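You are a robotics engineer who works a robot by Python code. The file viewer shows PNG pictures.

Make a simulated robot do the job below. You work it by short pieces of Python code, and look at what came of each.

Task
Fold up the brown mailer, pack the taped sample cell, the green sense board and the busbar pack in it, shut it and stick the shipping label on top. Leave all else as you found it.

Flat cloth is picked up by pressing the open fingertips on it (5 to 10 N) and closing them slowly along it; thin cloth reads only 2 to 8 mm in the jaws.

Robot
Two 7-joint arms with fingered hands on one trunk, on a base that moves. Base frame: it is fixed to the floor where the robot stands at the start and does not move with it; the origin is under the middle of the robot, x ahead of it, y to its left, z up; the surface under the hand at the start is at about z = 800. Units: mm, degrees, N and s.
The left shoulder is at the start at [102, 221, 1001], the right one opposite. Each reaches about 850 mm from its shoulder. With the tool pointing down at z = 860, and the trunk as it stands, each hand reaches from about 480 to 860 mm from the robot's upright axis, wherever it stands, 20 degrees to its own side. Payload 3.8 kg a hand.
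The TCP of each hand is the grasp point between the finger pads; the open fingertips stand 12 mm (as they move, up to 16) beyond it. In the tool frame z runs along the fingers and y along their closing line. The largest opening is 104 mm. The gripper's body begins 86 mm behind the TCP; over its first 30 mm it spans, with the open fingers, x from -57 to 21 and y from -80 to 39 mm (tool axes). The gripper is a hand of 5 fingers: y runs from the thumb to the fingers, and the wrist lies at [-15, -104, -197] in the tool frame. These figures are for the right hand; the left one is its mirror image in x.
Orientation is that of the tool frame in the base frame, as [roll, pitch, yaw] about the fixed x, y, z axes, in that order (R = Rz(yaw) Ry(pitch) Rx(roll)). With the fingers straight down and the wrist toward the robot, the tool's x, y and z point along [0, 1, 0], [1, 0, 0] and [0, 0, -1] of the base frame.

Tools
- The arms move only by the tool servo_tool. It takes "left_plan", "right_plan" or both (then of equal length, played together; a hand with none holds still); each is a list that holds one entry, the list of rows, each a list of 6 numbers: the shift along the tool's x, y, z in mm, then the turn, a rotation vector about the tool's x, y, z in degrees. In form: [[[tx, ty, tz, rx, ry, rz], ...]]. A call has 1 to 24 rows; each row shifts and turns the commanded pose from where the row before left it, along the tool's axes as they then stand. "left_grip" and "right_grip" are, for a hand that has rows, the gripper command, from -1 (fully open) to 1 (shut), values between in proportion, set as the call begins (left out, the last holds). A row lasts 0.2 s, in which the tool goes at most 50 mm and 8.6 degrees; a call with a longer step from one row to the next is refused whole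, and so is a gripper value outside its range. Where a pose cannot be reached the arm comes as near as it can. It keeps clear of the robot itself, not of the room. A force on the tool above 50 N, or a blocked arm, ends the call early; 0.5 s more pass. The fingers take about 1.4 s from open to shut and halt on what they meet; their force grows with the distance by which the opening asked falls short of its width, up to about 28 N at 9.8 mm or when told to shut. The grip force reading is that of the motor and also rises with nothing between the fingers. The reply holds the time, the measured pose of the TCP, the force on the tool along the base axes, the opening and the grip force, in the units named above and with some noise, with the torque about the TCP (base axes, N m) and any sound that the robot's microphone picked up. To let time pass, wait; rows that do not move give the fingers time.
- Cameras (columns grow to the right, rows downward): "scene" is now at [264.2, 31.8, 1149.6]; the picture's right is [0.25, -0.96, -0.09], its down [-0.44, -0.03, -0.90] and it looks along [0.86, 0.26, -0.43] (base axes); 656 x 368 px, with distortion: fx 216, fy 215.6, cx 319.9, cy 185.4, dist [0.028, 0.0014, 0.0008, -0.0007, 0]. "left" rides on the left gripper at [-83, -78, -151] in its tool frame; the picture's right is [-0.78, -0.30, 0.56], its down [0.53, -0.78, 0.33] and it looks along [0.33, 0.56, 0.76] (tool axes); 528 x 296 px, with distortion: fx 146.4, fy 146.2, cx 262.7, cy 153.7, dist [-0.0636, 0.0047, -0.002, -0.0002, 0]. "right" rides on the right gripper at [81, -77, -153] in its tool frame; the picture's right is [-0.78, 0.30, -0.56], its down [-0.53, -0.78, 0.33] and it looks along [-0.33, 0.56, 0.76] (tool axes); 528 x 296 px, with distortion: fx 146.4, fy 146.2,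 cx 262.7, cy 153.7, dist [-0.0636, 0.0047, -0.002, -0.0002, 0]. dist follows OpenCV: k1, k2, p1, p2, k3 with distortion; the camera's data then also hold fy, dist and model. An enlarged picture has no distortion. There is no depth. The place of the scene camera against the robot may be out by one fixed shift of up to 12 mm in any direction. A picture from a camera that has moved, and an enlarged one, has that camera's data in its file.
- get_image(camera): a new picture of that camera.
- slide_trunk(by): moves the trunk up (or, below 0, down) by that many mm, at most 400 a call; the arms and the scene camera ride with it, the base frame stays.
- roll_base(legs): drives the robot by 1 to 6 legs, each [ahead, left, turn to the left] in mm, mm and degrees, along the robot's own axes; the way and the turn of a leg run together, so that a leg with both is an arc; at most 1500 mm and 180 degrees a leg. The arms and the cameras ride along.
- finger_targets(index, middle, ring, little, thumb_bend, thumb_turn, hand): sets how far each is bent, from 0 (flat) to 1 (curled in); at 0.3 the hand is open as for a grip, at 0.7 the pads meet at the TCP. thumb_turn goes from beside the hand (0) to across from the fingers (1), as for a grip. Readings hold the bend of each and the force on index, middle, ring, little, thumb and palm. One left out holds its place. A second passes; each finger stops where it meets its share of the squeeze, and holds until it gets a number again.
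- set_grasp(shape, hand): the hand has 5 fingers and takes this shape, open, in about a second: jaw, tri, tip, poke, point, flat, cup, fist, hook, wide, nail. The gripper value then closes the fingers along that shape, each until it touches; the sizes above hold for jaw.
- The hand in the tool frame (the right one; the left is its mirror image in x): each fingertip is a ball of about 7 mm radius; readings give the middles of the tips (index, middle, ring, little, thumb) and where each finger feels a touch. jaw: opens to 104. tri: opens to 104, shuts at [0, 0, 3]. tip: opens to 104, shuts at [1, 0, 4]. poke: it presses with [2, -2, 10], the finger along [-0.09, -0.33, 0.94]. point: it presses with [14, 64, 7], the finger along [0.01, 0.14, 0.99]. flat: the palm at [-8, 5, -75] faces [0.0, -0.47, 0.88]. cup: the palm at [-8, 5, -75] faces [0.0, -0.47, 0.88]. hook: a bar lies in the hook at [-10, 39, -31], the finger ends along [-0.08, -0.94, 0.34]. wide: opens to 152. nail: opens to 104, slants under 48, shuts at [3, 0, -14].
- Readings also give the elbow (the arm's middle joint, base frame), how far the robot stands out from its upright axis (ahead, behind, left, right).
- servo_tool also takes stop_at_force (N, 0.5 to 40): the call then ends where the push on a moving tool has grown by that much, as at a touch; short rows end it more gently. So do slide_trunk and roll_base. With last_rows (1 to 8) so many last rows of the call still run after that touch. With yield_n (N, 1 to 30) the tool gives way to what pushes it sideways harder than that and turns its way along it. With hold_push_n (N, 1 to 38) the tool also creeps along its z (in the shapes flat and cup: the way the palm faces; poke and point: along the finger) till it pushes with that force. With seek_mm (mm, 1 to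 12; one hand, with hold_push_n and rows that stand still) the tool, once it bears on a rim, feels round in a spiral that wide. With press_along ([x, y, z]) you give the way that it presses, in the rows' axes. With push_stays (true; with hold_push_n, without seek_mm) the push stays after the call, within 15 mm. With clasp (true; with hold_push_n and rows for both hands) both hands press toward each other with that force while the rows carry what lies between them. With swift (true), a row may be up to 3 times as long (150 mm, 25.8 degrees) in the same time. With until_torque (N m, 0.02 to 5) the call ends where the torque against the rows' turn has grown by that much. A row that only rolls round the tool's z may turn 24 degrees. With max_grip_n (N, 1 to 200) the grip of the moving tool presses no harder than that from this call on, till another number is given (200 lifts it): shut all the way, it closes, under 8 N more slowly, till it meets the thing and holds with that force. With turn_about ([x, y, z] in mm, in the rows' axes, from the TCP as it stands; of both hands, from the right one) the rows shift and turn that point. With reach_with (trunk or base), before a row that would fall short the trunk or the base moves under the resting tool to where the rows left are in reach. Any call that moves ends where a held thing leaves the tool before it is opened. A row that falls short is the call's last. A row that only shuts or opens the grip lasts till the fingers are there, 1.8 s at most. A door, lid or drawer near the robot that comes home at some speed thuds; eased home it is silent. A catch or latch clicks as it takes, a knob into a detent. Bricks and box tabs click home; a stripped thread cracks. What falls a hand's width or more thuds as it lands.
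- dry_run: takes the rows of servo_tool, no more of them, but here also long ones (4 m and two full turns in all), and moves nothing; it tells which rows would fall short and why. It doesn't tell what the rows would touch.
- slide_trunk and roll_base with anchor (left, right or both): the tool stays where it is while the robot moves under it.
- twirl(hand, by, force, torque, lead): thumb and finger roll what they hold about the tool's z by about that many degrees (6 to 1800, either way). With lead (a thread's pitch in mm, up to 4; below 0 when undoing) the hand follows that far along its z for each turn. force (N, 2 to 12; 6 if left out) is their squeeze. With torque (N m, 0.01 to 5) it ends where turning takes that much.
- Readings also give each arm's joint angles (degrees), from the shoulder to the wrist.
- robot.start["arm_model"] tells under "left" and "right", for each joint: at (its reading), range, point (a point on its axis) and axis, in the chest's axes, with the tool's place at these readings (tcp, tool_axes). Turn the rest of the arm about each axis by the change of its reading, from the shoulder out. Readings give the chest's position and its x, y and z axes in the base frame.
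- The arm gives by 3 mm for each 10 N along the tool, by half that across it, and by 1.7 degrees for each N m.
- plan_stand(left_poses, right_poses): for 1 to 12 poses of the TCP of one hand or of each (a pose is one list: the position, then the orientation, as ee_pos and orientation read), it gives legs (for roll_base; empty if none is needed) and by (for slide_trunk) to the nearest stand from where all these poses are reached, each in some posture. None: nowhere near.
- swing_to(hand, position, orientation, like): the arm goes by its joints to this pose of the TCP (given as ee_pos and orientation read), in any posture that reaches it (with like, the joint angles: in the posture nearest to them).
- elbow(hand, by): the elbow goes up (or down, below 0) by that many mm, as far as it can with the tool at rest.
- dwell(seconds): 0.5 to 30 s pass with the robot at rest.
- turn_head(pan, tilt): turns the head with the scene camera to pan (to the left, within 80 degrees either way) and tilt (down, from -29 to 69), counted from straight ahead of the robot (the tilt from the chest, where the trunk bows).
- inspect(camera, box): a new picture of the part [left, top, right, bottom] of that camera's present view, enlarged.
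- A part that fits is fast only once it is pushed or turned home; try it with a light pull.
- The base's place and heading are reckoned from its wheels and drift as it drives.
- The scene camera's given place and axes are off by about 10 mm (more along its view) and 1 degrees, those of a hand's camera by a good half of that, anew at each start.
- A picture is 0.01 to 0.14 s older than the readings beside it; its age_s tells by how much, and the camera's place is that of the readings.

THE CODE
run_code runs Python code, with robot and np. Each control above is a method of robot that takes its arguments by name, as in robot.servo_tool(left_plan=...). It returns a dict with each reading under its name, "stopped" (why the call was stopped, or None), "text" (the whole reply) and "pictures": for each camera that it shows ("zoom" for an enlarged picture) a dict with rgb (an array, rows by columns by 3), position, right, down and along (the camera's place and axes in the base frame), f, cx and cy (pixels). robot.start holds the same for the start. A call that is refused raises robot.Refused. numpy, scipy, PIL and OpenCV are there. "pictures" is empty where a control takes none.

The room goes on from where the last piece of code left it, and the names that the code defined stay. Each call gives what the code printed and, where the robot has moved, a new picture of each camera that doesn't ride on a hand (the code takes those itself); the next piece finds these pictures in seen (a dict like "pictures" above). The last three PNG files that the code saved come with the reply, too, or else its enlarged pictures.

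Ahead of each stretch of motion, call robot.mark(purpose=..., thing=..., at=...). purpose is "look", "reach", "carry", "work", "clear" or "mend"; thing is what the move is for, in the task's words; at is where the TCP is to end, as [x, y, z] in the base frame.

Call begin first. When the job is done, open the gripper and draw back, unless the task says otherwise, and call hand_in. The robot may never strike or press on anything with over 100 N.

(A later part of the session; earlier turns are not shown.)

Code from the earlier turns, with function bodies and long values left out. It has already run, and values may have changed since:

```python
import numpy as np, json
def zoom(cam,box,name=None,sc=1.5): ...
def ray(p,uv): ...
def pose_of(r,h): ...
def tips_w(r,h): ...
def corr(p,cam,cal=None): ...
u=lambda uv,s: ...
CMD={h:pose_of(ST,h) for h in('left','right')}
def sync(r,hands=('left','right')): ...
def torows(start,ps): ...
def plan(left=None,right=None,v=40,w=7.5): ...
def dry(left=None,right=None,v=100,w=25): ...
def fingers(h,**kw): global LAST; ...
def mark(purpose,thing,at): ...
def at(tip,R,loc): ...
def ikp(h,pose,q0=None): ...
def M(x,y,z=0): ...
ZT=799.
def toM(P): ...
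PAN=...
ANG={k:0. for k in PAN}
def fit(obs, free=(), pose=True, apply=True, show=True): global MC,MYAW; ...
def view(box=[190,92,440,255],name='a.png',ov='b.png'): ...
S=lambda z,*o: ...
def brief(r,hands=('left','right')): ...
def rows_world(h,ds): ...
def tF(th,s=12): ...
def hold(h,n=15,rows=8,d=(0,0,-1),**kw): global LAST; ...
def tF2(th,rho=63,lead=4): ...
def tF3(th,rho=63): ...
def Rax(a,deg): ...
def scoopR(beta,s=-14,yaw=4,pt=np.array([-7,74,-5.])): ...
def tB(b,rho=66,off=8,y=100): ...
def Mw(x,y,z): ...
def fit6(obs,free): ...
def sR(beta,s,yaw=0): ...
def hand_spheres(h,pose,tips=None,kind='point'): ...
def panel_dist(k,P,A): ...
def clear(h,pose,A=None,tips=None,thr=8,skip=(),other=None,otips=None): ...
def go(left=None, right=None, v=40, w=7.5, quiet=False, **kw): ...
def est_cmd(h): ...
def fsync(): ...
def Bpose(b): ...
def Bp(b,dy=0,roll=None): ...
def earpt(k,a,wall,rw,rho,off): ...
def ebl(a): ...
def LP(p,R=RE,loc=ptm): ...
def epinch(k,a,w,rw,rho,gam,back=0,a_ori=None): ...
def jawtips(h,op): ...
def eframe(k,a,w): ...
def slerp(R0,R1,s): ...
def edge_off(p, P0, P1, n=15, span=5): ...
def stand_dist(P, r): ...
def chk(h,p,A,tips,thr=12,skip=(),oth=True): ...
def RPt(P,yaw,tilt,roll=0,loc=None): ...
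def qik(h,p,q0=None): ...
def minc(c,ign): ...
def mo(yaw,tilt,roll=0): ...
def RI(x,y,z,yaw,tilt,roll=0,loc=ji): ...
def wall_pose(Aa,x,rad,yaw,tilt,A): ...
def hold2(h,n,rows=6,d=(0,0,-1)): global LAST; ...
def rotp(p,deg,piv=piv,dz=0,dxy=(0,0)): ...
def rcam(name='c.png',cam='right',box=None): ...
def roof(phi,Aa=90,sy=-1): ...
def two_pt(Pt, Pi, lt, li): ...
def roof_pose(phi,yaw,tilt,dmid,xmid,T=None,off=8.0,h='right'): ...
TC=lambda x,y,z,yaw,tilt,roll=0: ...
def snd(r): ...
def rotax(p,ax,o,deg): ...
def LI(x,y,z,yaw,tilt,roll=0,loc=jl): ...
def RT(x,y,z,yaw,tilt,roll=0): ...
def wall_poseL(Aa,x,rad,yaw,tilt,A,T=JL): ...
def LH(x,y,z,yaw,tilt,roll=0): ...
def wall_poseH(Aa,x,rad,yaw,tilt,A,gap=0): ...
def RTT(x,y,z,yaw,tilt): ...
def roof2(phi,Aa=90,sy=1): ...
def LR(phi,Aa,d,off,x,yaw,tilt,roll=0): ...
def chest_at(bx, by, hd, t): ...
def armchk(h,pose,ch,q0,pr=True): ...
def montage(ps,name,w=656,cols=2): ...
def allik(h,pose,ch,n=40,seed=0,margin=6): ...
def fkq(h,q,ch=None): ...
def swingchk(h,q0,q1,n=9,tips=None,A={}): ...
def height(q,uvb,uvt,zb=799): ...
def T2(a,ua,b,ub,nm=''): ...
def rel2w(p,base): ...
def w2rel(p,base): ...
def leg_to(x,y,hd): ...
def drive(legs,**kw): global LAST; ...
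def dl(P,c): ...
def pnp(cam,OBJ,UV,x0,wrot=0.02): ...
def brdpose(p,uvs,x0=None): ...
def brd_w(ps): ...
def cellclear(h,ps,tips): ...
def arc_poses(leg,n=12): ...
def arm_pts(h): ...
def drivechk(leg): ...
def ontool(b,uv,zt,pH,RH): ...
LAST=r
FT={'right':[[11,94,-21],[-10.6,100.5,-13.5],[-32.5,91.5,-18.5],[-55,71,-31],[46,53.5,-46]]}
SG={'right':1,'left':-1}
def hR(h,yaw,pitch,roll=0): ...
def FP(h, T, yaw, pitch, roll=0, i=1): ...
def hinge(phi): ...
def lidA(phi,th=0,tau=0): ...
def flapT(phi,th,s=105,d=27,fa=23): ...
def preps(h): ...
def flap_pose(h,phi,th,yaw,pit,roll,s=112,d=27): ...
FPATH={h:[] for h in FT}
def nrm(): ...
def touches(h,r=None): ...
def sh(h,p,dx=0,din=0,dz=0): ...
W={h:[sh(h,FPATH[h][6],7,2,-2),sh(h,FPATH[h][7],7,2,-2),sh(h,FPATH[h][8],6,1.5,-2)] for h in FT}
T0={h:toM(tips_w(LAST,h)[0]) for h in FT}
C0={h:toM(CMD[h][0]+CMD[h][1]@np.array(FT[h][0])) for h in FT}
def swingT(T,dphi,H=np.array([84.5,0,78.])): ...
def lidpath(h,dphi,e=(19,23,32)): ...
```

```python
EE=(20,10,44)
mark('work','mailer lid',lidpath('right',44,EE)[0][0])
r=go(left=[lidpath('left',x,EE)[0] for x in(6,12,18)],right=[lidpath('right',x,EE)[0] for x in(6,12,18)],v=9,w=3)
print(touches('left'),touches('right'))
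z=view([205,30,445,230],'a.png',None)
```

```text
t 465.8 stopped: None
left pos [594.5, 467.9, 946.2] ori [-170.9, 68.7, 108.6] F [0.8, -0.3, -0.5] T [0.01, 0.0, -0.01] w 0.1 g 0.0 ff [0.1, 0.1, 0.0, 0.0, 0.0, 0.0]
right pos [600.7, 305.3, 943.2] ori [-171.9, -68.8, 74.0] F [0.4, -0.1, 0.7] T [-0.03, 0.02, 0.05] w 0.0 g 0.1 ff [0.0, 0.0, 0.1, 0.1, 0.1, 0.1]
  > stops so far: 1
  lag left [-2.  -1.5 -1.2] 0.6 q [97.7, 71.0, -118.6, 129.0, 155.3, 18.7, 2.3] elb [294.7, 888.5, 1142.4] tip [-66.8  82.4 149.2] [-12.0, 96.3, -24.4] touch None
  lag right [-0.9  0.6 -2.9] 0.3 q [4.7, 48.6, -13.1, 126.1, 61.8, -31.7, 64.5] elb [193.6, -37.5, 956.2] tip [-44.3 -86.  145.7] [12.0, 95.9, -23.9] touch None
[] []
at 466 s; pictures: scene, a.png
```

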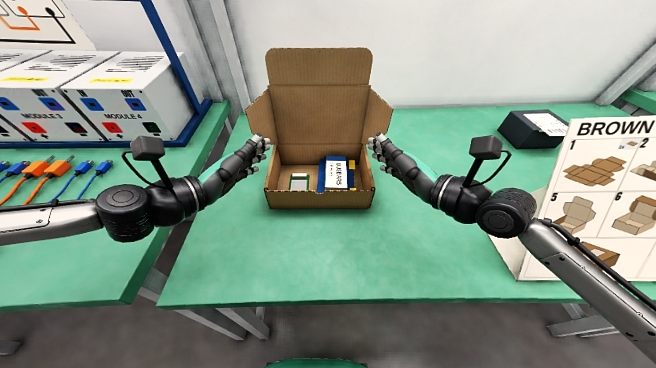

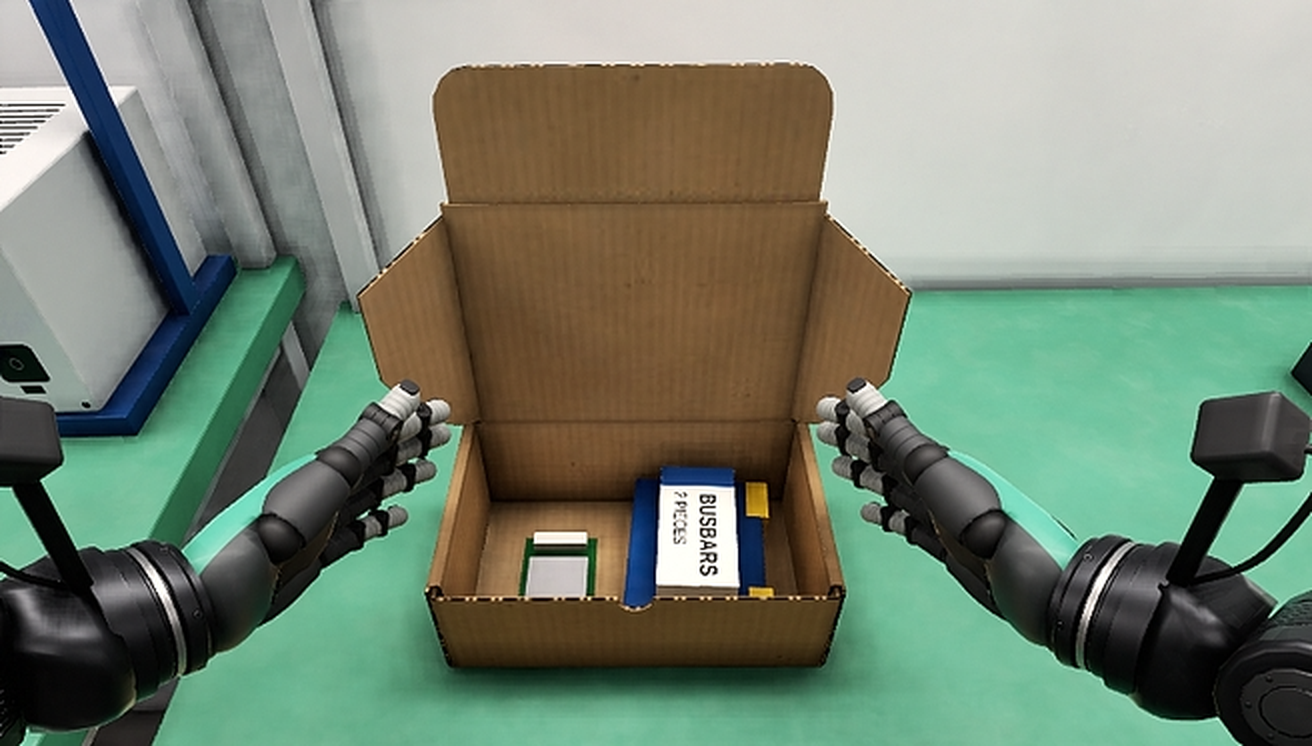

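```python
mark('mend','mailer lid',FPATH['right'][4][0])
ANG['dL']=ANG['dR']=45
fit(S(z,('B',(159.6,114),(480,422)),('B',(159.6,-114),(795,421)),('lid',(318.2,117),(442,203)),('lid',(318.2,-117),(827,201)),('dL',(287.6,183),(359,297)),('dR',(287.6,-183),(912,292)),('F',(-82.3,127),(449,667)),('F',(-82.3,-127),(825,666)),('F',(-159.6,11),(622,600)),('F',(-159.6,-11),(652,600))),free=('lid','B','dL','dR','F'));nrm()
print('phi',180-ANG['lid']-ANG['B'])
fingers('left',index=0.42);fingers('right',index=0.42)
z=view([205,60,445,230],'a.png',None)
ZR=zoom('scene',[355,115,455,185],'b.png',2)
RZ=rcam('c.png','right',[200,90,370,220])
```

```text
pose [702.  388.    0.6] {'lid': np.float64(2.7), 'B': np.float64(86.2), 'dL': np.float64(45.7), 'dR': np.float64(44.8), 'F': np.float64(85.6)} res [ 1.9  0.2 -4.  -0.1 -1.9  1.7  2.2  1.7  0.6 -1.7 -0.3 -0.6  0.2  0.2 -0.3 -0.1 -2.4  0.   1.5 -0.1]
phi 91.10923458257099
left [[-7.5, 78.1, -8.3], [10.2, 105.3, -19.8], [32.0, 96.6, -24.5], [54.7, 75.8, -36.0], [-41.2, 55.6, -46.5]] [0.17, 0.0, 0.0, 0.0, 0.32, 0.0] [0.1, 0.1, 0.0, 0.0, 0.0, 0.0] None
right [[6.9, 68.9, -2.9], [-10.7, 106.1, -19.4], [-32.0, 98.0, -24.0], [-55.4, 75.4, -37.3], [41.2, 57.4, -46.9]] [0.25, 0.0, 0.0, 0.01, 0.32, 0.0] [0.0, 0.1, 0.0, 0.0, 0.0, 0.1] None
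at 468 s; pictures: scene, a.png, b.png, c.png
```

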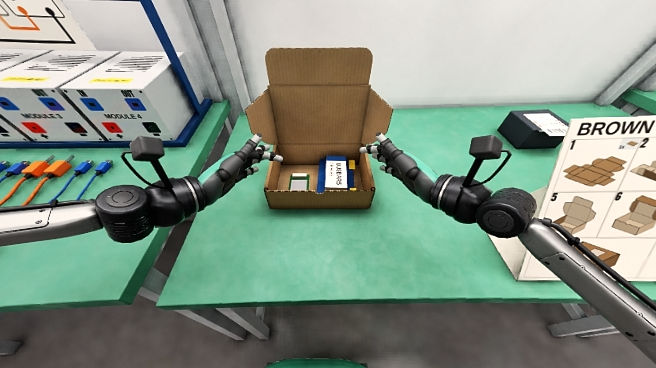

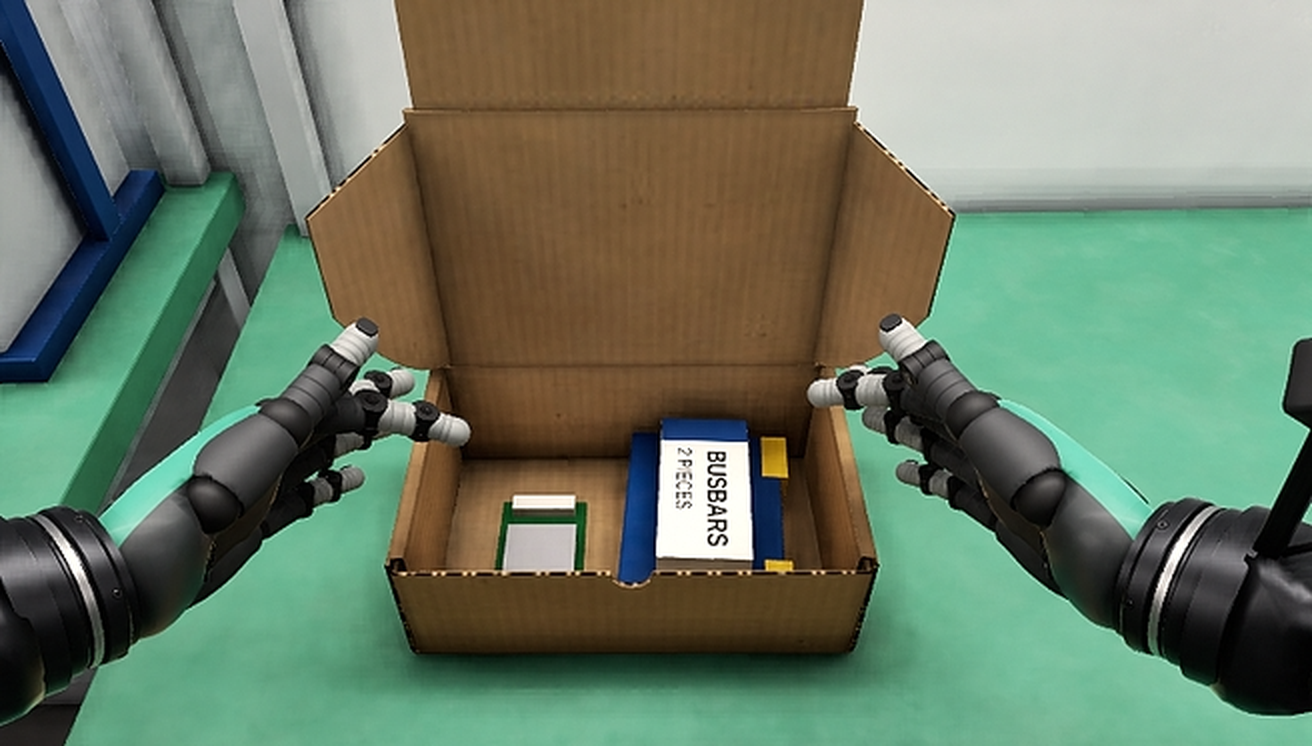

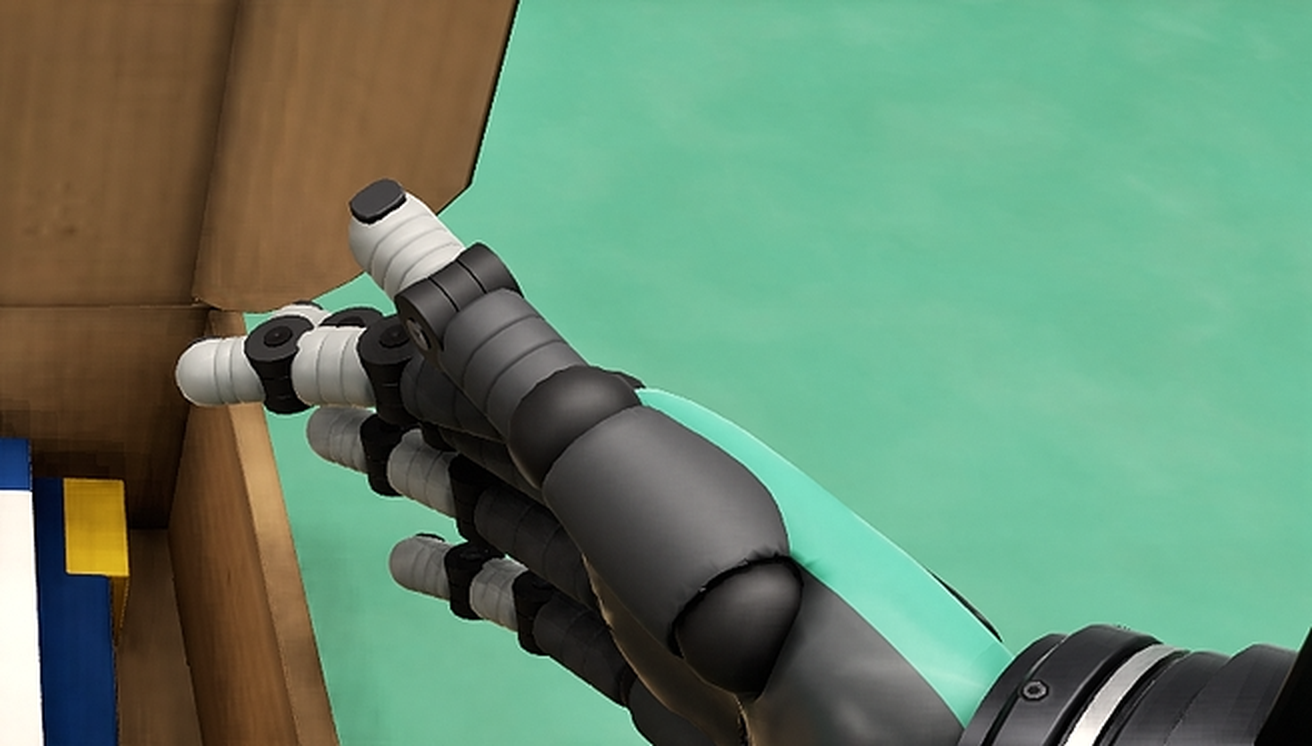

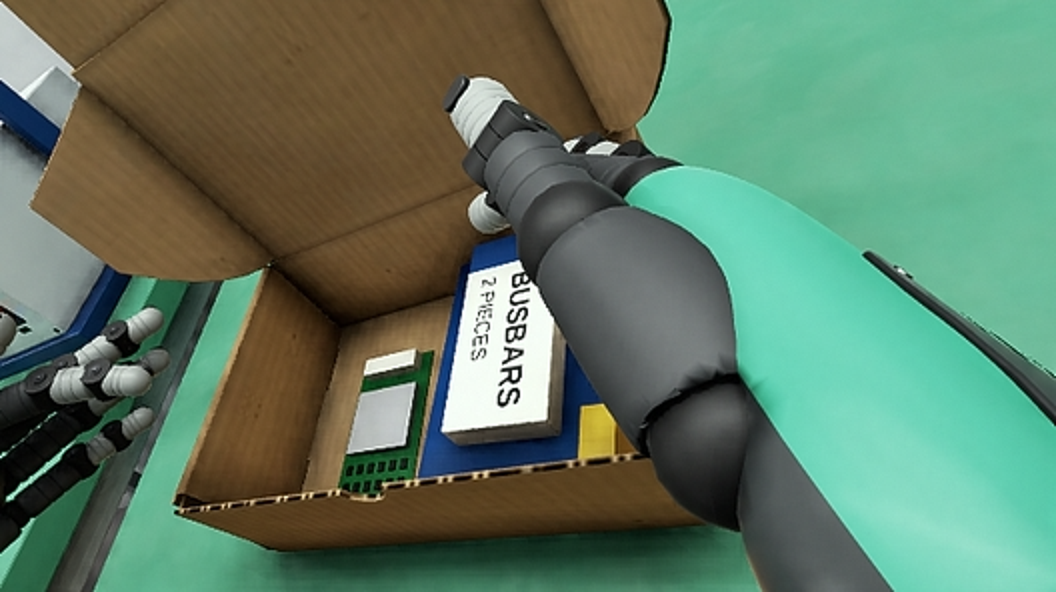

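```python
def onx(cam,uv,h,xt):
    p,R=pose_of(LAST,h);d=ray(cam,u(uv,2));o=cam['position'];t=((p+R[:,0]*xt-o)@R[:,0])/(d@R[:,0]);return R.T@(o+d*t-p)
ln=lambda t:(round((t[1]-5)*0.883+(t[2]+75)*0.469,1),round(-(t[1]-5)*0.469+(t[2]+75)*0.883,1))
a=corr(ZR,'scene')
for nm,uv,xt in [('tip',(208,372),7),('DIP',(277,337),15),('PIP',(388,341),15),('ring tip',(335,433),-32),('ring DIP',(380,425),-23),('ring PIP',(470,465),-21),('thumb tip',(385,225),41),('thumb IP',(455,293),41),('thumb MCP',(575,410),36),('thumb CMC',(737,620),20),('palm edge',(583,562),0),('palm edge2',(650,670),0)]:
    t=onx(a,uv,'right',xt);print(nm,np.round(t,1),ln(t))
a=corr(z,'scene')
for nm,uv,xt in [('tip',(457,432),-6),('DIP',(424,412),-14),('PIP',(371,401),-14)]:
    t=onx(a,uv,'left',xt);print('L',nm,np.round(t,1),ln(t))
r=robot.get_image(camera='scene');print(r.get('left_fingertips'),r.get('right_fingertips'))
```

```text
tip [ 7.  75.1 -3.5] (np.float64(95.5), np.float64(30.2))
DIP [ 15.   70.8 -19.3] (np.float64(84.2), np.float64(18.3))
PIP [ 15.   61.8 -40.8] (np.float64(66.2), np.float64(3.6))
ring tip [-32.   98.5 -22.3] (np.float64(107.2), np.float64(2.7))
ring DIP [-23.   86.3 -33.3] (np.float64(91.3), np.float64(-1.3))
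ring PIP [-21.   64.7 -50.9] (np.float64(64.0), np.float64(-6.7))
thumb tip [ 41.   61.5 -44.8] (np.float64(64.1), np.float64(0.2))
thumb IP [ 41.   34.9 -56. ] (np.float64(35.3), np.float64(2.7))
thumb MCP [ 36.    1.7 -72.8] (np.float64(-1.9), np.float64(3.5))
thumb CMC [ 20.  -37.6 -91.4] (np.float64(-45.3), np.float64(5.4))
palm edge [ -0.    5.  -70.1] (np.float64(2.3), np.float64(4.4))
palm edge2 [ -0.  -24.9 -78.1] (np.float64(-27.8), np.float64(11.3))
L tip [-6.  50.7  3.7] (np.float64(77.3), np.float64(48.1))
L DIP [-14.   50.7 -13.7] (np.float64(69.1), np.float64(32.7))
L PIP [-14.   51.6 -38. ] (np.float64(58.5), np.float64(10.8))
None None
at 468 s; pictures: none, as the robot has not moved
```

```python
def xln(x,l,n): return np.array([x,5+0.883*l-0.469*n,-75+0.469*l+0.883*n])
def hook_model(h,idx=None):
    o=[]
    def ch(pts,nm):
        for (a,ra),(b,rb) in zip(pts[:-1],pts[1:]):
            k=max(2,int(np.linalg.norm(a-b)/4))
            for t in np.linspace(0,1,k): o.append((a*(1-t)+b*t,ra*(1-t)+rb*t,nm))
    ch(idx or [(xln(8,25,-10),10),(xln(7,55,12),9),(xln(6.5,65,33),8),(xln(6,72,50),7)],'idx')
    for x0,T,nm in[(-10,(-11,105.5,-19),'mid'),(-27,(-32,98,-24),'ring'),(-43,(-55,75.5,-37),'lit')]: ch([(xln(x0,24,-10),10),(np.array(T,float),7.3)],nm)
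    for x in(2,-12,-26,-40): ch([(xln(x,14,-13),15),(xln(x*0.9,-45,-13),17)],'palm')
    ch([(xln(20,-45,2),14),(xln(30,-22,2),17),(xln(36,-2,1),11),(xln(41,35,0),9),(xln(41,60,0),7)],'thumb')
    ch([(xln(-15,-70,-22),27),(np.array([-15,-62,-141.]),36),(np.array([-15,-104,-197.]),46)],'wrist');o.append((np.array([86,-83,-162.]),25,'cam'))
    return np.array([a[0] for a in o])*[SG[h],1,1],np.array([a[1] for a in o]),np.array([a[2] for a in o])
HM={h:hook_model(h) for h in FT}
def hchk(h,ps_,A,thr=6,HMh=None):
    P,rad,nm=HMh or HM[h];P=P@ps_[1].T+ps_[0];A={**ANG,**A};res={}
    D={k:panel_dist(k,P,A)-rad for k in PAN if k[0]!='e'};D['table']=P[:,2]-ZT-rad
    for k,d in D.items():
        for n_ in set(nm):
            v=d[nm==n_].min()
            if v<thr: res[k+':'+n_]=round(v,1)
    s=stand_dist(P,rad)
    if s<50: res['STAND']=round(s)
    return res
def HP(h,T,yaw,pitch=0,roll=0,loc=(6.5,52,22)):
    return at(M(T[0],T[1]*SG[h],T[2]),hR(h,yaw,pitch,roll),xln(*loc)*[SG[h],1,1])
def lidpt(phi,s,y,off=0):
    H,_=hinge(phi);a=np.radians(phi);return H+s*np.array([-np.cos(a),0,np.sin(a)])+off*np.array([np.sin(a),0,np.cos(a)])+[0,y,0]
def hookpose(h,phi,th,yaw=None,pitch=0,s=135,y=-116):
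    A={**ANG,**lidA(phi,th)};P0,rad,nm=HM[h];k='dR' if h=='right' else 'dL';off=0;yw=-20 if yaw is None else yaw
    for it in range(14):
        ps_=HP(h,lidpt(phi,s,y,off),yw,pitch);P=P0@ps_[1].T+ps_[0]
        off-=0.8*(panel_dist('lid',P[nm=='idx'],A)-rad[nm=='idx']).min()
        if yaw is None:
            m=(nm=='palm')|(nm=='thumb');yw-=0.5*(panel_dist(k,P[m],A)-rad[m]).min()
    return HP(h,lidpt(phi,s,y,off),yw,pitch),yw,off
for ph in (90,80,70,60,52,45,38):
    for s_ in(135,125):
        ps_,yw,off=hookpose('right',ph,96,s=s_);print(ph,s_,round(yw,1),round(off,1),hchk('right',ps_,lidA(ph,96)))
```

```text
90 135 -21.4 2.4 {'lid:idx': np.float64(-0.0), 'dR:palm': np.float64(-0.0), 'dR:idx': np.float64(-0.0)}
90 125 -21.4 2.4 {'lid:idx': np.float64(-0.0), 'dR:palm': np.float64(-0.0), 'dR:thumb': np.float64(2.1), 'dR:idx': np.float64(-0.0)}
80 135 -22.3 2.5 {'lid:idx': np.float64(-0.0), 'dR:palm': np.float64(-0.0), 'dR:idx': np.float64(-0.0)}
80 125 -22.0 2.5 {'lid:idx': np.float64(-0.0), 'dR:palm': np.float64(-0.0), 'dR:idx': np.float64(-0.0)}
70 135 -23.8 2.7 {'lid:idx': np.float64(-0.0), 'dR:palm': np.float64(-0.0), 'dR:idx': np.float64(-0.0)}
70 125 -22.8 2.7 {'lid:idx': np.float64(-0.0), 'dR:palm': np.float64(-0.0), 'dR:idx': np.float64(-0.0)}
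60 135 -26.9 3.1 {'lid:idx': np.float64(-0.0), 'tuck:thumb': np.float64(5.8), 'dR:palm': np.float64(-0.0), 'dR:idx': np.float64(-0.0)}
60 125 -24.3 3.0 {'lid:idx': np.float64(-0.0), 'dR:palm': np.float64(-0.0), 'dR:idx': np.float64(-0.0)}
52 135 -30.3 3.4 {'lid:idx': np.float64(-0.0), 'tuck:thumb': np.float64(0.3), 'dR:palm': np.float64(0.0), 'dR:idx': np.float64(-0.0)}
52 125 -26.9 3.3 {'lid:thumb': np.float64(5.1), 'lid:idx': np.float64(-0.0), 'tuck:thumb': np.float64(2.1), 'dR:palm': np.float64(-0.0), 'dR:idx': np.float64(-0.0)}
45 135 -36.4 3.7 {'lid:idx': np.float64(-0.0), 'tuck:thumb': np.float64(-7.2), 'dR:palm': np.float64(0.0), 'dR:lit': np.float64(6.0), 'dR:ring': np.float64(5.4), 'dR:idx': np.float64(-0.0)}
45 125 -29.6 3.5 {'lid:thumb': np.float64(4.8), 'lid:idx': np.float64(-0.0), 'tuck:thumb': np.float64(-3.2), 'dR:palm': np.float64(0.0), 'dR:idx': np.float64(-0.0)}
38 135 -46.3 4.7 {'lid:idx': np.float64(-0.5), 'tuck:thumb': np.float64(-12.0), 'tuck:idx': np.float64(5.2), 'dR:palm': np.float64(0.3), 'dR:mid': np.float64(4.7), 'dR:lit': np.float64(0.4), 'dR:ring': np.float64(2.4), 'dR:idx': np.float64(-1.6)}
38 125 -34.6 3.9 {'lid:thumb': np.float64(5.7), 'lid:idx': np.float64(0.0), 'tuck:thumb': np.float64(-10.4), 'dR:palm': np.float64(0.0), 'dR:mid': np.float64(5.6), 'dR:ring': np.float64(5.9), 'dR:idx': np.float64(0.0)}
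at 468 s; pictures: none, as the robot has not moved
```

```python
sync(LAST)
for h in FT: p,R=pose_of(LAST,h);print(h,np.round(toM(p+R@(xln(6.5,52,22)*[SG[h],1,1]))))
APP={h:[HP(h,[-25,-195,185],2,4,8),HP(h,[10,-210,200],-12,0,0),HP(h,[72,-208,204],-19,0,0),HP(h,[95,-180,204],-21),HP(h,[95,-145,204],-22),HP(h,[92,-120,204],-22)] for h in FT}
DOWN={h:[hookpose(h,ph,96,yaw=yw,s=126)[0] for ph,yw in[(88,-22.5),(80,-23),(70,-24),(61,-25.5),(54,-26),(46,-14),(38,2)]] for h in FT}
for p,th in zip(APP['right'],(45,45,45,45,68,93)): print(hchk('right',p,lidA(91,th),12))
for p,ph in zip(DOWN['right'],(88,80,70,61,54,46,38)): print(ph,hchk('right',p,lidA(ph,96 if ph>50 else 88),7))
d=dry(left=APP['left']+DOWN['left'],right=APP['right']+DOWN['right'],v=50,w=12)
for h in FT:
    q=None
    for p in APP[h]+DOWN[h]: q=ikp(h,p,q)
```

```text
right [ -65. -115.  160.]
left [-70. 114. 162.]
{}
{}
{}
{}
{'dR:palm': np.float64(-3.4), 'dR:thumb': np.float64(3.4)}
{'lid:idx': np.float64(2.1), 'dR:palm': np.float64(-0.2), 'dR:thumb': np.float64(2.3), 'dR:idx': np.float64(2.1)}
88 {'lid:idx': np.float64(-0.0), 'dR:palm': np.float64(-1.2), 'dR:thumb': np.float64(5.1), 'dR:idx': np.float64(-0.0)}
80 {'lid:idx': np.float64(-0.0), 'dR:palm': np.float64(-1.0), 'dR:idx': np.float64(-0.0)}
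70 {'lid:idx': np.float64(-0.0), 'dR:palm': np.float64(-1.1), 'dR:idx': np.float64(-0.0)}
61 {'lid:thumb': np.float64(6.7), 'lid:idx': np.float64(-0.0), 'tuck:thumb': np.float64(6.9), 'dR:palm': np.float64(-1.3), 'dR:idx': np.float64(-0.0)}
54 {'lid:thumb': np.float64(6.0), 'lid:idx': np.float64(-0.0), 'tuck:thumb': np.float64(3.5), 'dR:palm': np.float64(0.9), 'dR:idx': np.float64(-0.0)}
46 {'lid:idx': np.float64(-0.0), 'tuck:thumb': np.float64(6.9), 'dR:palm': np.float64(4.8), 'dR:idx': np.float64(-0.0)}
38 {'lid:idx': np.float64(-0.0), 'dR:idx': np.float64(-0.0)}
every row is in reach
left fingertips at the last pose, as now bent (base frame): [[709.0, 476.0, 960.0], [752.0, 524.0, 945.0], [742.0, 524.0, 923.0], [718.0, 525.0, 900.0], [695.0, 526.0, 996.0]]
right fingertips at the last pose, as now bent (base frame): [[730.0, 284.0, 960.0], [756.0, 254.0, 942.0], [747.0, 253.0, 921.0], [720.0, 251.0, 898.0], [700.0, 250.0, 994.0]]
right [655. 237. 973.] q [ -1.  37.  -2. 122.  54. -24.  69.] err 0.0 0.0 elb [170.   3. 920.] wr [477. 103. 988.]
right [703. 228. 992.] q [  4.  12.   1. 119.  32. -26.  73.] err 0.0 0.0 elb [187. 118. 868.] wr [497. 142. 978.]
right [771. 232. 996.] q [ 16.  -0.   2. 107.  18. -26.  73.] err 0.0 0.0 elb [246. 179. 869.] wr [556. 171. 982.]
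right [795. 260. 996.] q [ 20.  -8.   2. 102.  10. -25.  72.] err 0.0 0.0 elb [266. 220. 878.] wr [578. 207. 982.]
right [796. 295. 996.] q [ 20. -16.   1. 101.   3. -23.  72.] err 0.0 0.0 elb [263. 259. 886.] wr [578. 246. 982.]
right [793. 320. 996.] q [ 19. -20.   0. 100.  -1. -22.  71.] err 0.0 0.0 elb [258. 281. 892.] wr [575. 271. 982.]
right [787. 324. 997.] q [ 18. -22.  -0. 101.  -3. -22.  71.] err 0.0 0.0 elb [252. 289. 893.] wr [569. 277. 982.]
right [768. 324. 995.] q [ 14. -22.  -2. 105.  -5. -22.  73.] err 0.0 0.0 elb [234. 290. 889.] wr [550. 279. 980.]
right [747. 324. 990.] q [  9. -22.  -4. 109.  -9. -21.  76.] err 0.0 0.0 elb [211. 291. 885.] wr [527. 282. 975.]
right [729. 323. 982.] q [  4. -22.  -6. 112. -15. -20.  82.] err 0.0 0.0 elb [190. 292. 884.] wr [509. 288. 967.]
right [716. 323. 975.] q [  1. -22.  -7. 114. -17. -18.  83.] err 0.0 0.0 elb [175. 292. 883.] wr [496. 289. 960.]
right [692. 322. 964.] q [  1.  -0. -11. 117.   2. -21.  87.] err 0.0 0.0 elb [172. 185. 861.] wr [484. 243. 949.]
right [668. 317. 952.] q [  6.  30. -18. 116.  24. -12.  95.] err 0.0 0.0 elb [195.  40. 897.] wr [489. 184. 937.]
left [652. 538. 973.] q [  90.   74. -113.  125.  133.   32.   29.] err 0.0 0.0 elb [ 277.  895. 1128.] wr [471. 668. 988.]
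left [699. 548. 992.] q [  86.   65. -110.  120.  140.   52.   30.] err 0.0 0.0 elb [ 319.  874. 1115.] wr [491. 630. 978.]
left [767. 546. 996.] q [  87.   54. -107.  108.  149.   55.   27.] err 0.0 0.0 elb [ 365.  841. 1110.] wr [551. 602. 982.]
left [792. 518. 996.] q [  87.   46. -105.  102.  153.   58.   25.] err 0.0 0.0 elb [ 393.  812. 1105.] wr [575. 566. 982.]
left [794. 483. 996.] q [  86.   40. -105.  100.  156.   63.   22.] err 0.0 0.0 elb [ 411.  787. 1099.] wr [575. 527. 982.]
left [791. 458. 996.] q [  86.   36. -104.   99.  157.   65.   21.] err 0.0 0.0 elb [ 420.  771. 1095.] wr [572. 502. 982.]
left [786. 454. 997.] q [  86.   36. -104.  100.  158.   67.   21.] err 0.0 0.0 elb [ 421.  769. 1094.] wr [567. 496. 982.]
left [767. 454. 995.] q [  85.   37. -105.  104.  157.   70.   20.] err 0.0 0.0 elb [ 417.  775. 1093.] wr [547. 494. 980.]
left [745. 453. 990.] q [  84.   38. -105.  108.  156.   75.   19.] err 0.0 0.0 elb [ 414.  779. 1088.] wr [525. 490. 975.]
left [728. 453. 982.] q [  83.   38. -106.  110.  156.   79.   19.] err 0.0 0.0 elb [ 412.  778. 1082.] wr [506. 484. 967.]
left [715. 453. 975.] q [  81.   38. -107.  112.  154.   82.   19.] err 0.0 0.0 elb [ 411.  778. 1077.] wr [494. 482. 960.]
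left [691. 454. 964.] q [  83.   46. -111.  116.  146.   69.   24.] err 0.0 0.0 elb [ 388.  812. 1087.] wr [480. 528. 949.]
left [666. 458. 952.] q [  85.   55. -115.  116.  129.   49.   37.] err 0.0 0.0 elb [ 358.  844. 1100.] wr [484. 587. 937.]
at 468 s; pictures: scene
```

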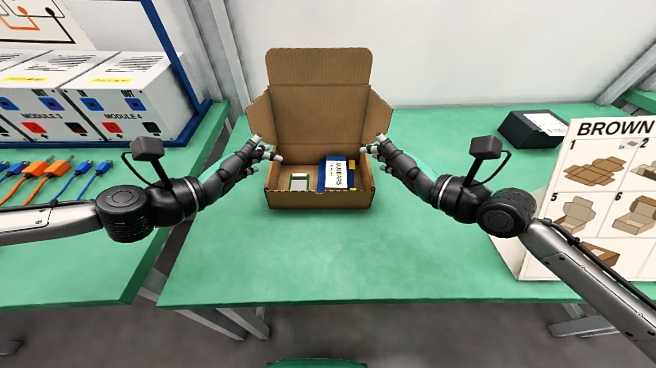

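```python
mark('mend','mailer lid',APP['right'][5][0])
r=go(left=APP['left'][:4],right=APP['right'][:4],v=30,w=6)
print([r[h+'_fingertips'] for h in FT]);print(touches('left'),touches('right'))
z=view([205,60,445,230],'a.png',None)
```

```text
t 471.7 stopped: None
left pos [795.2, 518.3, 998.4] ori [74.4, 89.5, 33.8] F [0.0, 0.5, 0.6] T [0.03, 0.02, 0.03] w 48.1 g 0.1 ff [0.1, 0.0, 0.1, 0.1, 0.0, 0.0]
right pos [795.4, 259.5, 997.0] ori [79.1, -89.7, 142.3] F [0.3, -0.3, 0.0] T [0.02, 0.02, 0.03] w 48.3 g 0.1 ff [0.0, 0.0, 0.0, 0.1, 0.0, 0.1]
  > stops so far: 1
  lag left [2.7 0.4 1.9] 0.5 q [84.1, 46.7, -101.6, 101.3, 152.4, 56.6, 22.8] elb [387.4, 812.2, 1093.6] tip [123.8 157.2 205.7] [-6.2, 42.7, 4.1] touch None
  lag right [ 0.1 -0.6  0.5] 0.4 q [20.5, 3.2, -7.0, 101.6, -4.5, -24.0, 98.5] elb [272.6, 163.6, 873.7] tip [ 132.8 -172.2  204.3] [5.8, 43.1, 3.7] touch None
[[[5.8, 43.1, 3.7], [-10.7, 106.1, -19.4], [-32.0, 98.0, -24.0], [-55.4, 75.4, -37.3], [41.2, 57.4, -46.9]], [[-6.2, 42.7, 4.1], [10.2, 105.3, -19.8], [32.0, 96.6, -24.5], [54.7, 75.8, -36.0], [-41.2, 55.6, -46.5]]]
[] []
at 472 s; pictures: scene, a.png
```

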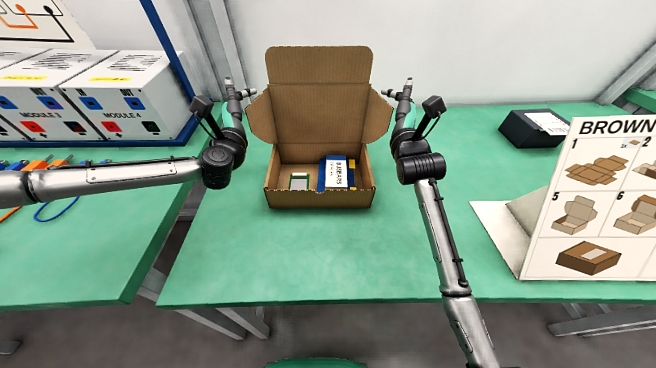

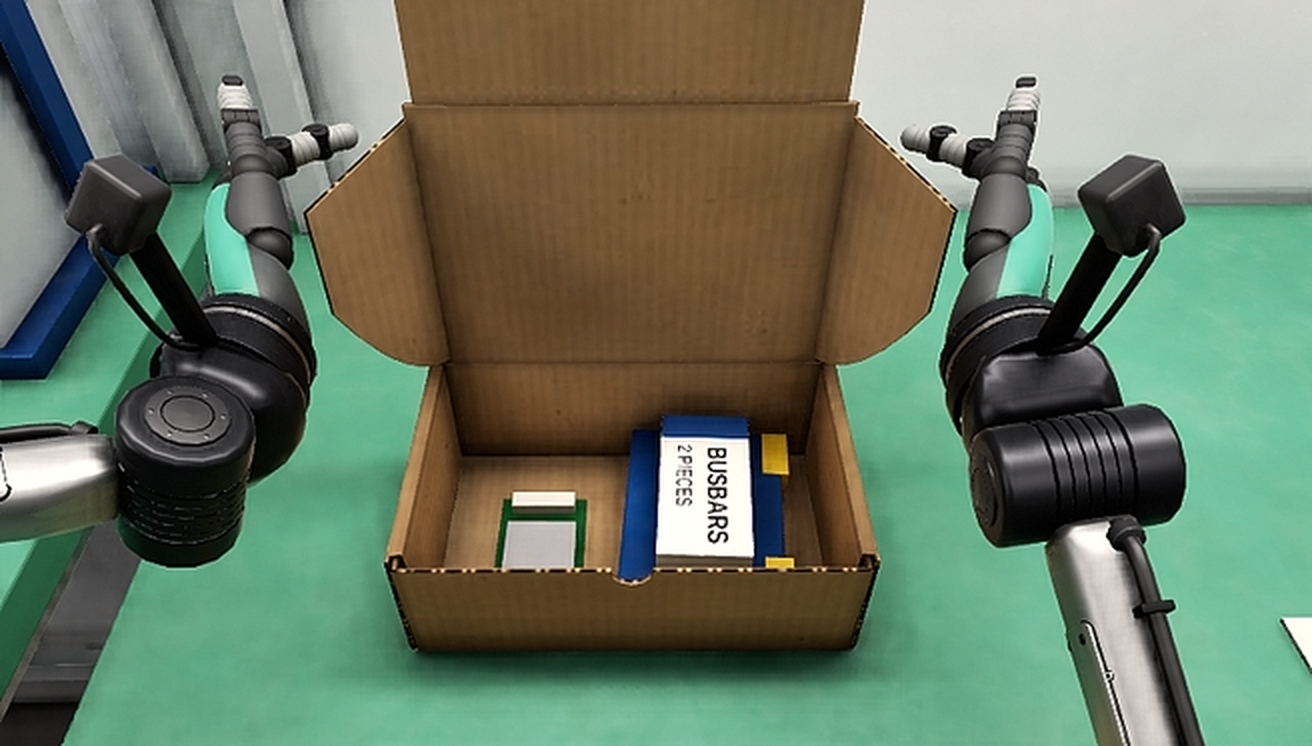

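```python
sync(LAST)
mark('work','mailer dust flaps',DOWN['right'][0][0])
r=go(left=APP['left'][4:]+DOWN['left'][:1],right=APP['right'][4:]+DOWN['right'][:1],v=11,w=4)
print(touches('left'),touches('right'))
z=view([205,30,445,230],'a.png',None)
```

```text
t 473.8 stopped: None
left pos [784.0, 456.3, 999.1] ori [-167.4, 89.7, 154.0] F [1.0, 8.2, 1.8] T [0.03, -0.05, -0.06] w 47.1 g 3.6 ff [6.1, 0.0, 0.0, 0.0, 1.3, 0.1]
right pos [787.3, 322.2, 995.5] ori [-107.7, -89.5, -32.2] F [0.0, -5.7, 0.9] T [-0.03, -0.04, 0.08] w 47.3 g 3.3 ff [4.4, 0.0, 0.0, 0.0, 1.5, 0.0]
  > stops so far: 1
  lag left [-1.8  2.5  2.5] 0.4 q [82.9, 37.2, -100.4, 100.8, 157.0, 66.2, 17.7] elb [414.4, 773.9, 1084.3] tip [111.   96.4 206. ] [-5.0, 46.4, 2.8] touch [[-8.6, 42.6, -21.2], None, None, None, [-14.7, 0.4, -68.9]]
  lag right [ 0.1 -1.9 -1.1] 0.5 q [20.5, -1.4, -14.5, 101.4, -25.9, -27.2, 115.7] elb [270.9, 194.0, 875.1] tip [ 124.4 -110.4  202. ] [7.0, 44.9, 2.5] touch [[8.0, 42.1, -22.8], None, None, None, [13.9, -7.0, -72.2]]
[[93.3, 113.8, 208.8], None, None, None, [29.7, 111.2, 215.2]] [[93.8, -113.8, 204.2], None, None, None, [24.5, -107.3, 210.6]]
at 474 s; pictures: scene, a.png
```

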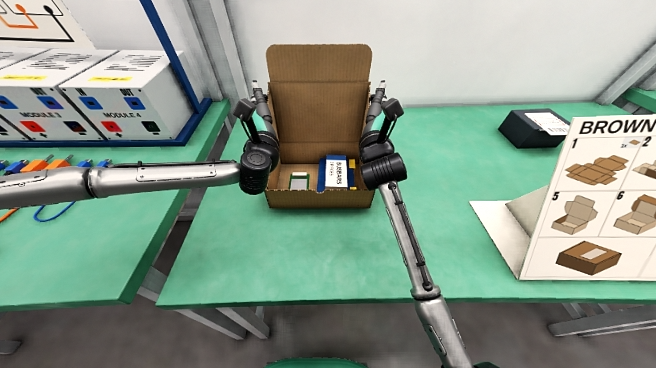

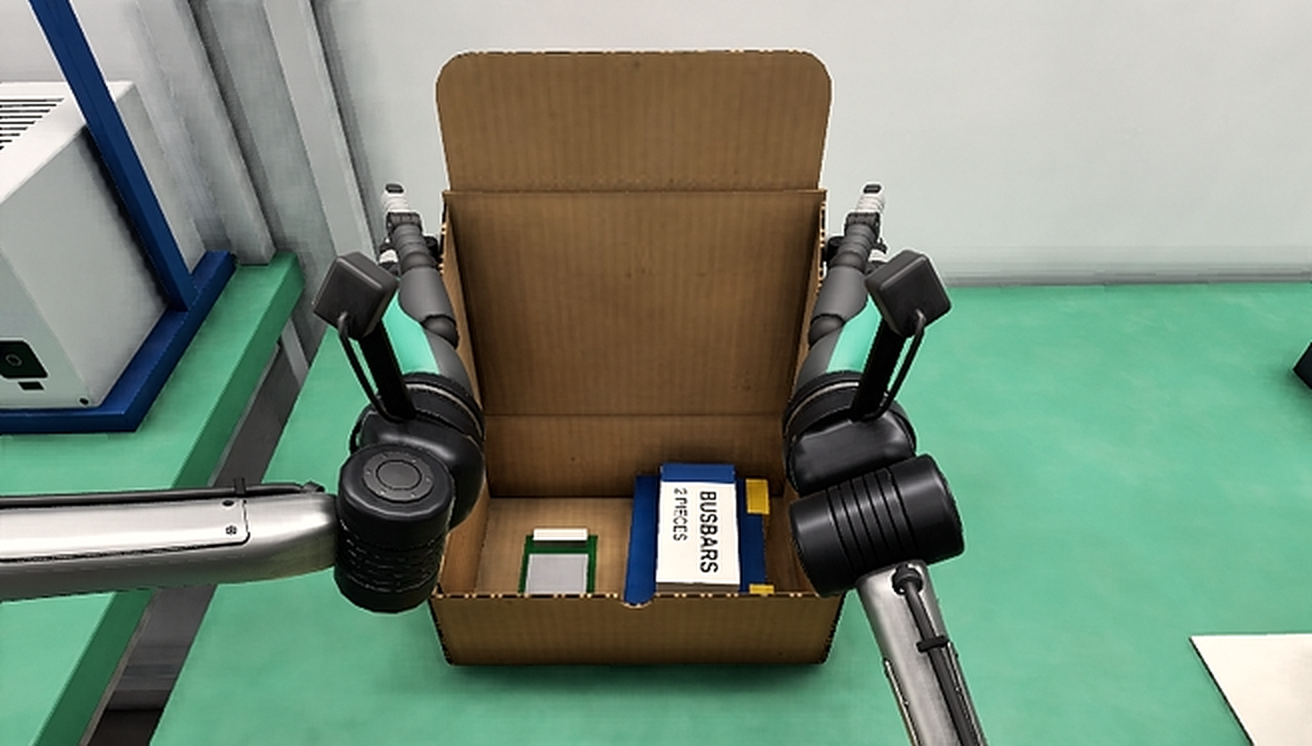

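```python
mark('work','mailer lid',DOWN['right'][-1][0])
r=go(left=DOWN['left'][1:4],right=DOWN['right'][1:4],v=11,w=4)
print(touches('left'),touches('right'))
z=view([205,30,445,230],'a.png',None)
LZ=rcam('b.png','left');RZ=rcam('c.png','right')
```

```text
t 475.7 stopped: None
left pos [723.7, 454.7, 982.0] ori [167.7, 89.6, 132.0] F [1.1, 3.6, 0.9] T [0.07, -0.05, -0.07] w 46.6 g 2.1 ff [2.6, 0.1, 0.0, 0.0, 0.0, 1.3]
right pos [730.4, 321.4, 982.9] ori [-117.6, -89.9, -25.1] F [1.1, -3.7, 1.4] T [-0.07, 0.04, 0.13] w 49.6 g 2.7 ff [3.5, 0.1, 0.0, 0.0, 0.0, 1.3]
  > stops so far: 1
  lag left [-3.8  1.6 -0.4] 0.4 q [80.2, 39.1, -102.7, 111.4, 154.8, 78.6, 16.4] elb [405.3, 781.4, 1073.5] tip [ 49.1  96.8 189. ] [-7.1, 45.5, 2.2] touch [[-6.6, 43.7, -24.0], None, None, None, None]
  lag right [ 1.5 -2.1  0.5] 0.2 q [11.4, 4.8, -21.0, 112.3, -40.1, -33.0, 131.6] elb [220.4, 164.0, 864.0] tip [  65.3 -112.5  189.8] [4.4, 40.3, 4.5] touch [[4.4, 39.4, -25.7], None, None, None, None]
[[29.0, 115.8, 189.8], None, None, None, None] [[30.6, -113.9, 188.3], None, None, None, None]
at 476 s; pictures: scene, a.png, b.png, c.png
```

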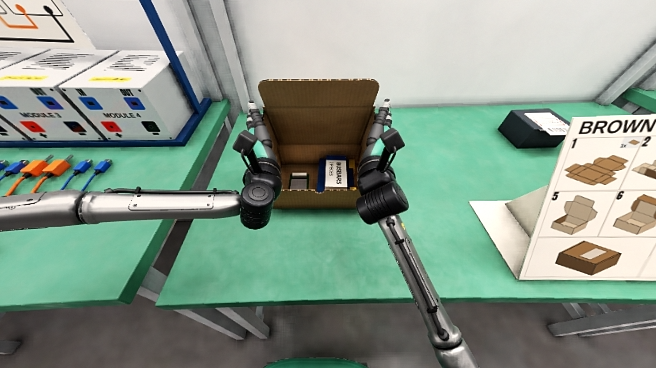

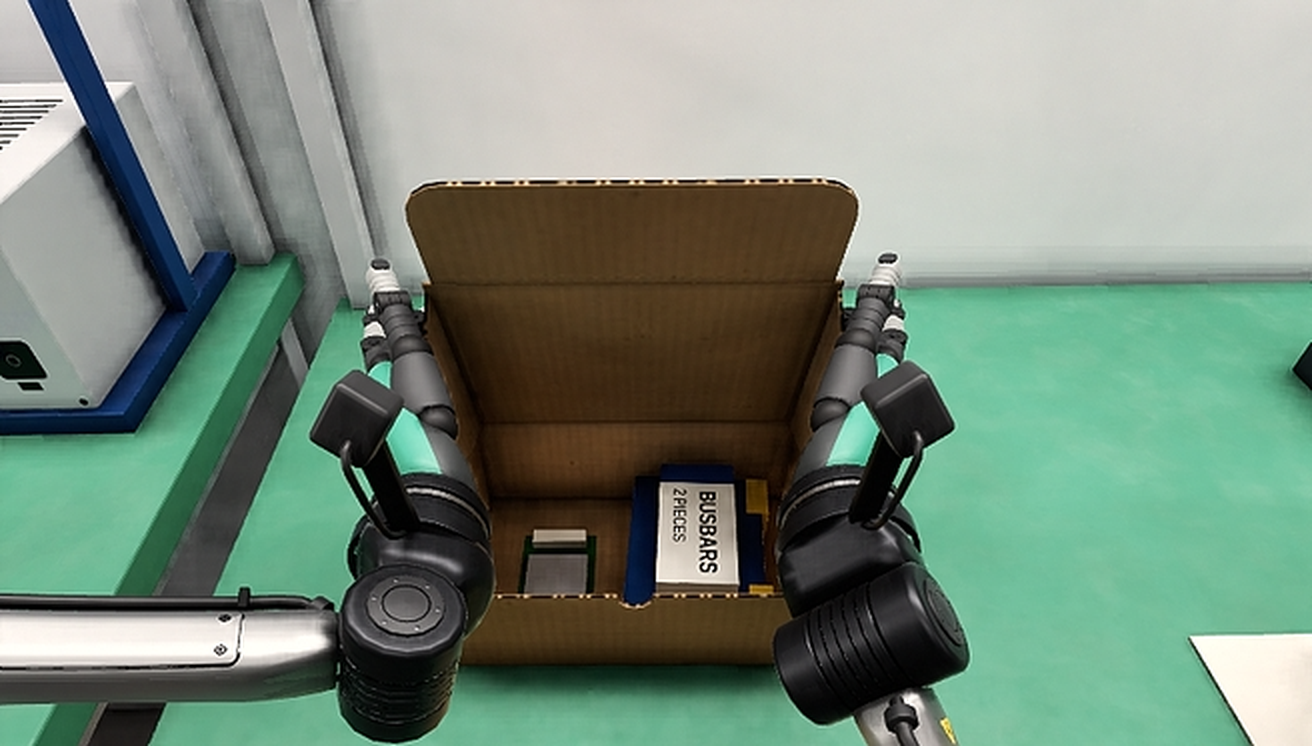

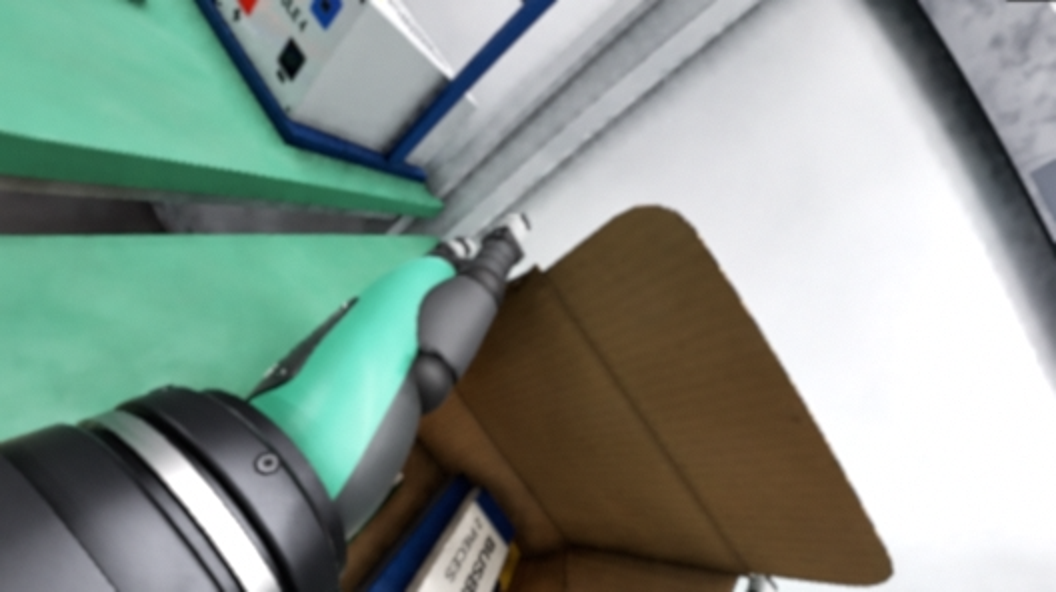

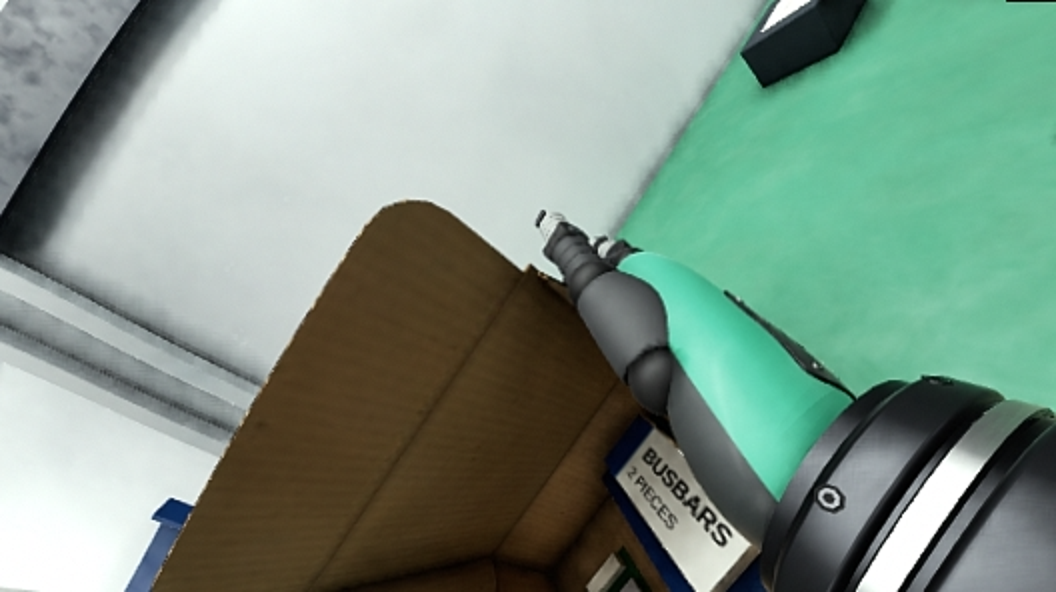

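```python
D2={h:[hookpose(h,ph,96,yaw=yw,s=126)[0] for ph,yw in[(54,-26.5),(49,-26)]] for h in FT}
r=go(left=D2['left'],right=D2['right'],v=7,w=4,stop_at_force=7)
print(touches('left'),touches('right'))
z=view([235,70,405,220],'a.png',None)
LZ=rcam('b.png','left',[200,200,400,296]);RZ=rcam('c.png','right',[130,200,330,296])
```

```text
t 477.2 stopped: None
left pos [704.8, 453.2, 968.8] ori [-156.0, 89.7, 168.8] F [-0.3, 2.2, 1.0] T [0.05, -0.05, -0.14] w 45.3 g 1.3 ff [1.4, 0.0, 0.1, 0.1, 0.1, 1.1]
right pos [709.0, 321.1, 969.0] ori [-46.9, -89.8, -96.2] F [1.6, -2.3, -0.5] T [0.01, 0.01, 0.09] w 47.0 g 1.7 ff [2.1, 0.1, 0.0, 0.0, 0.1, 0.4]
  > stops so far: 1
  lag left [-1.4  0.3  0.7] 0.3 q [77.9, 38.9, -104.0, 113.3, 152.3, 82.2, 17.1] elb [402.8, 780.7, 1062.1] tip [ 30.   95.8 175.7] [-8.1, 47.1, 3.2] touch [[-6.7, 44.3, -24.2], None, None, None, None]
  lag right [ 1.4 -2.2  0.9] 0.3 q [9.2, 11.3, -25.5, 114.7, -46.9, -35.9, 143.1] elb [211.0, 133.5, 868.5] tip [  43.6 -112.8  175.9] [8.6, 41.9, 4.0] touch [[8.3, 40.2, -26.2], None, None, None, None]
[[9.8, 115.2, 176.5], None, None, None, None] [[8.9, -114.9, 178.1], None, None, None, None]
at 477 s; pictures: scene, a.png, b.png, c.png
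```

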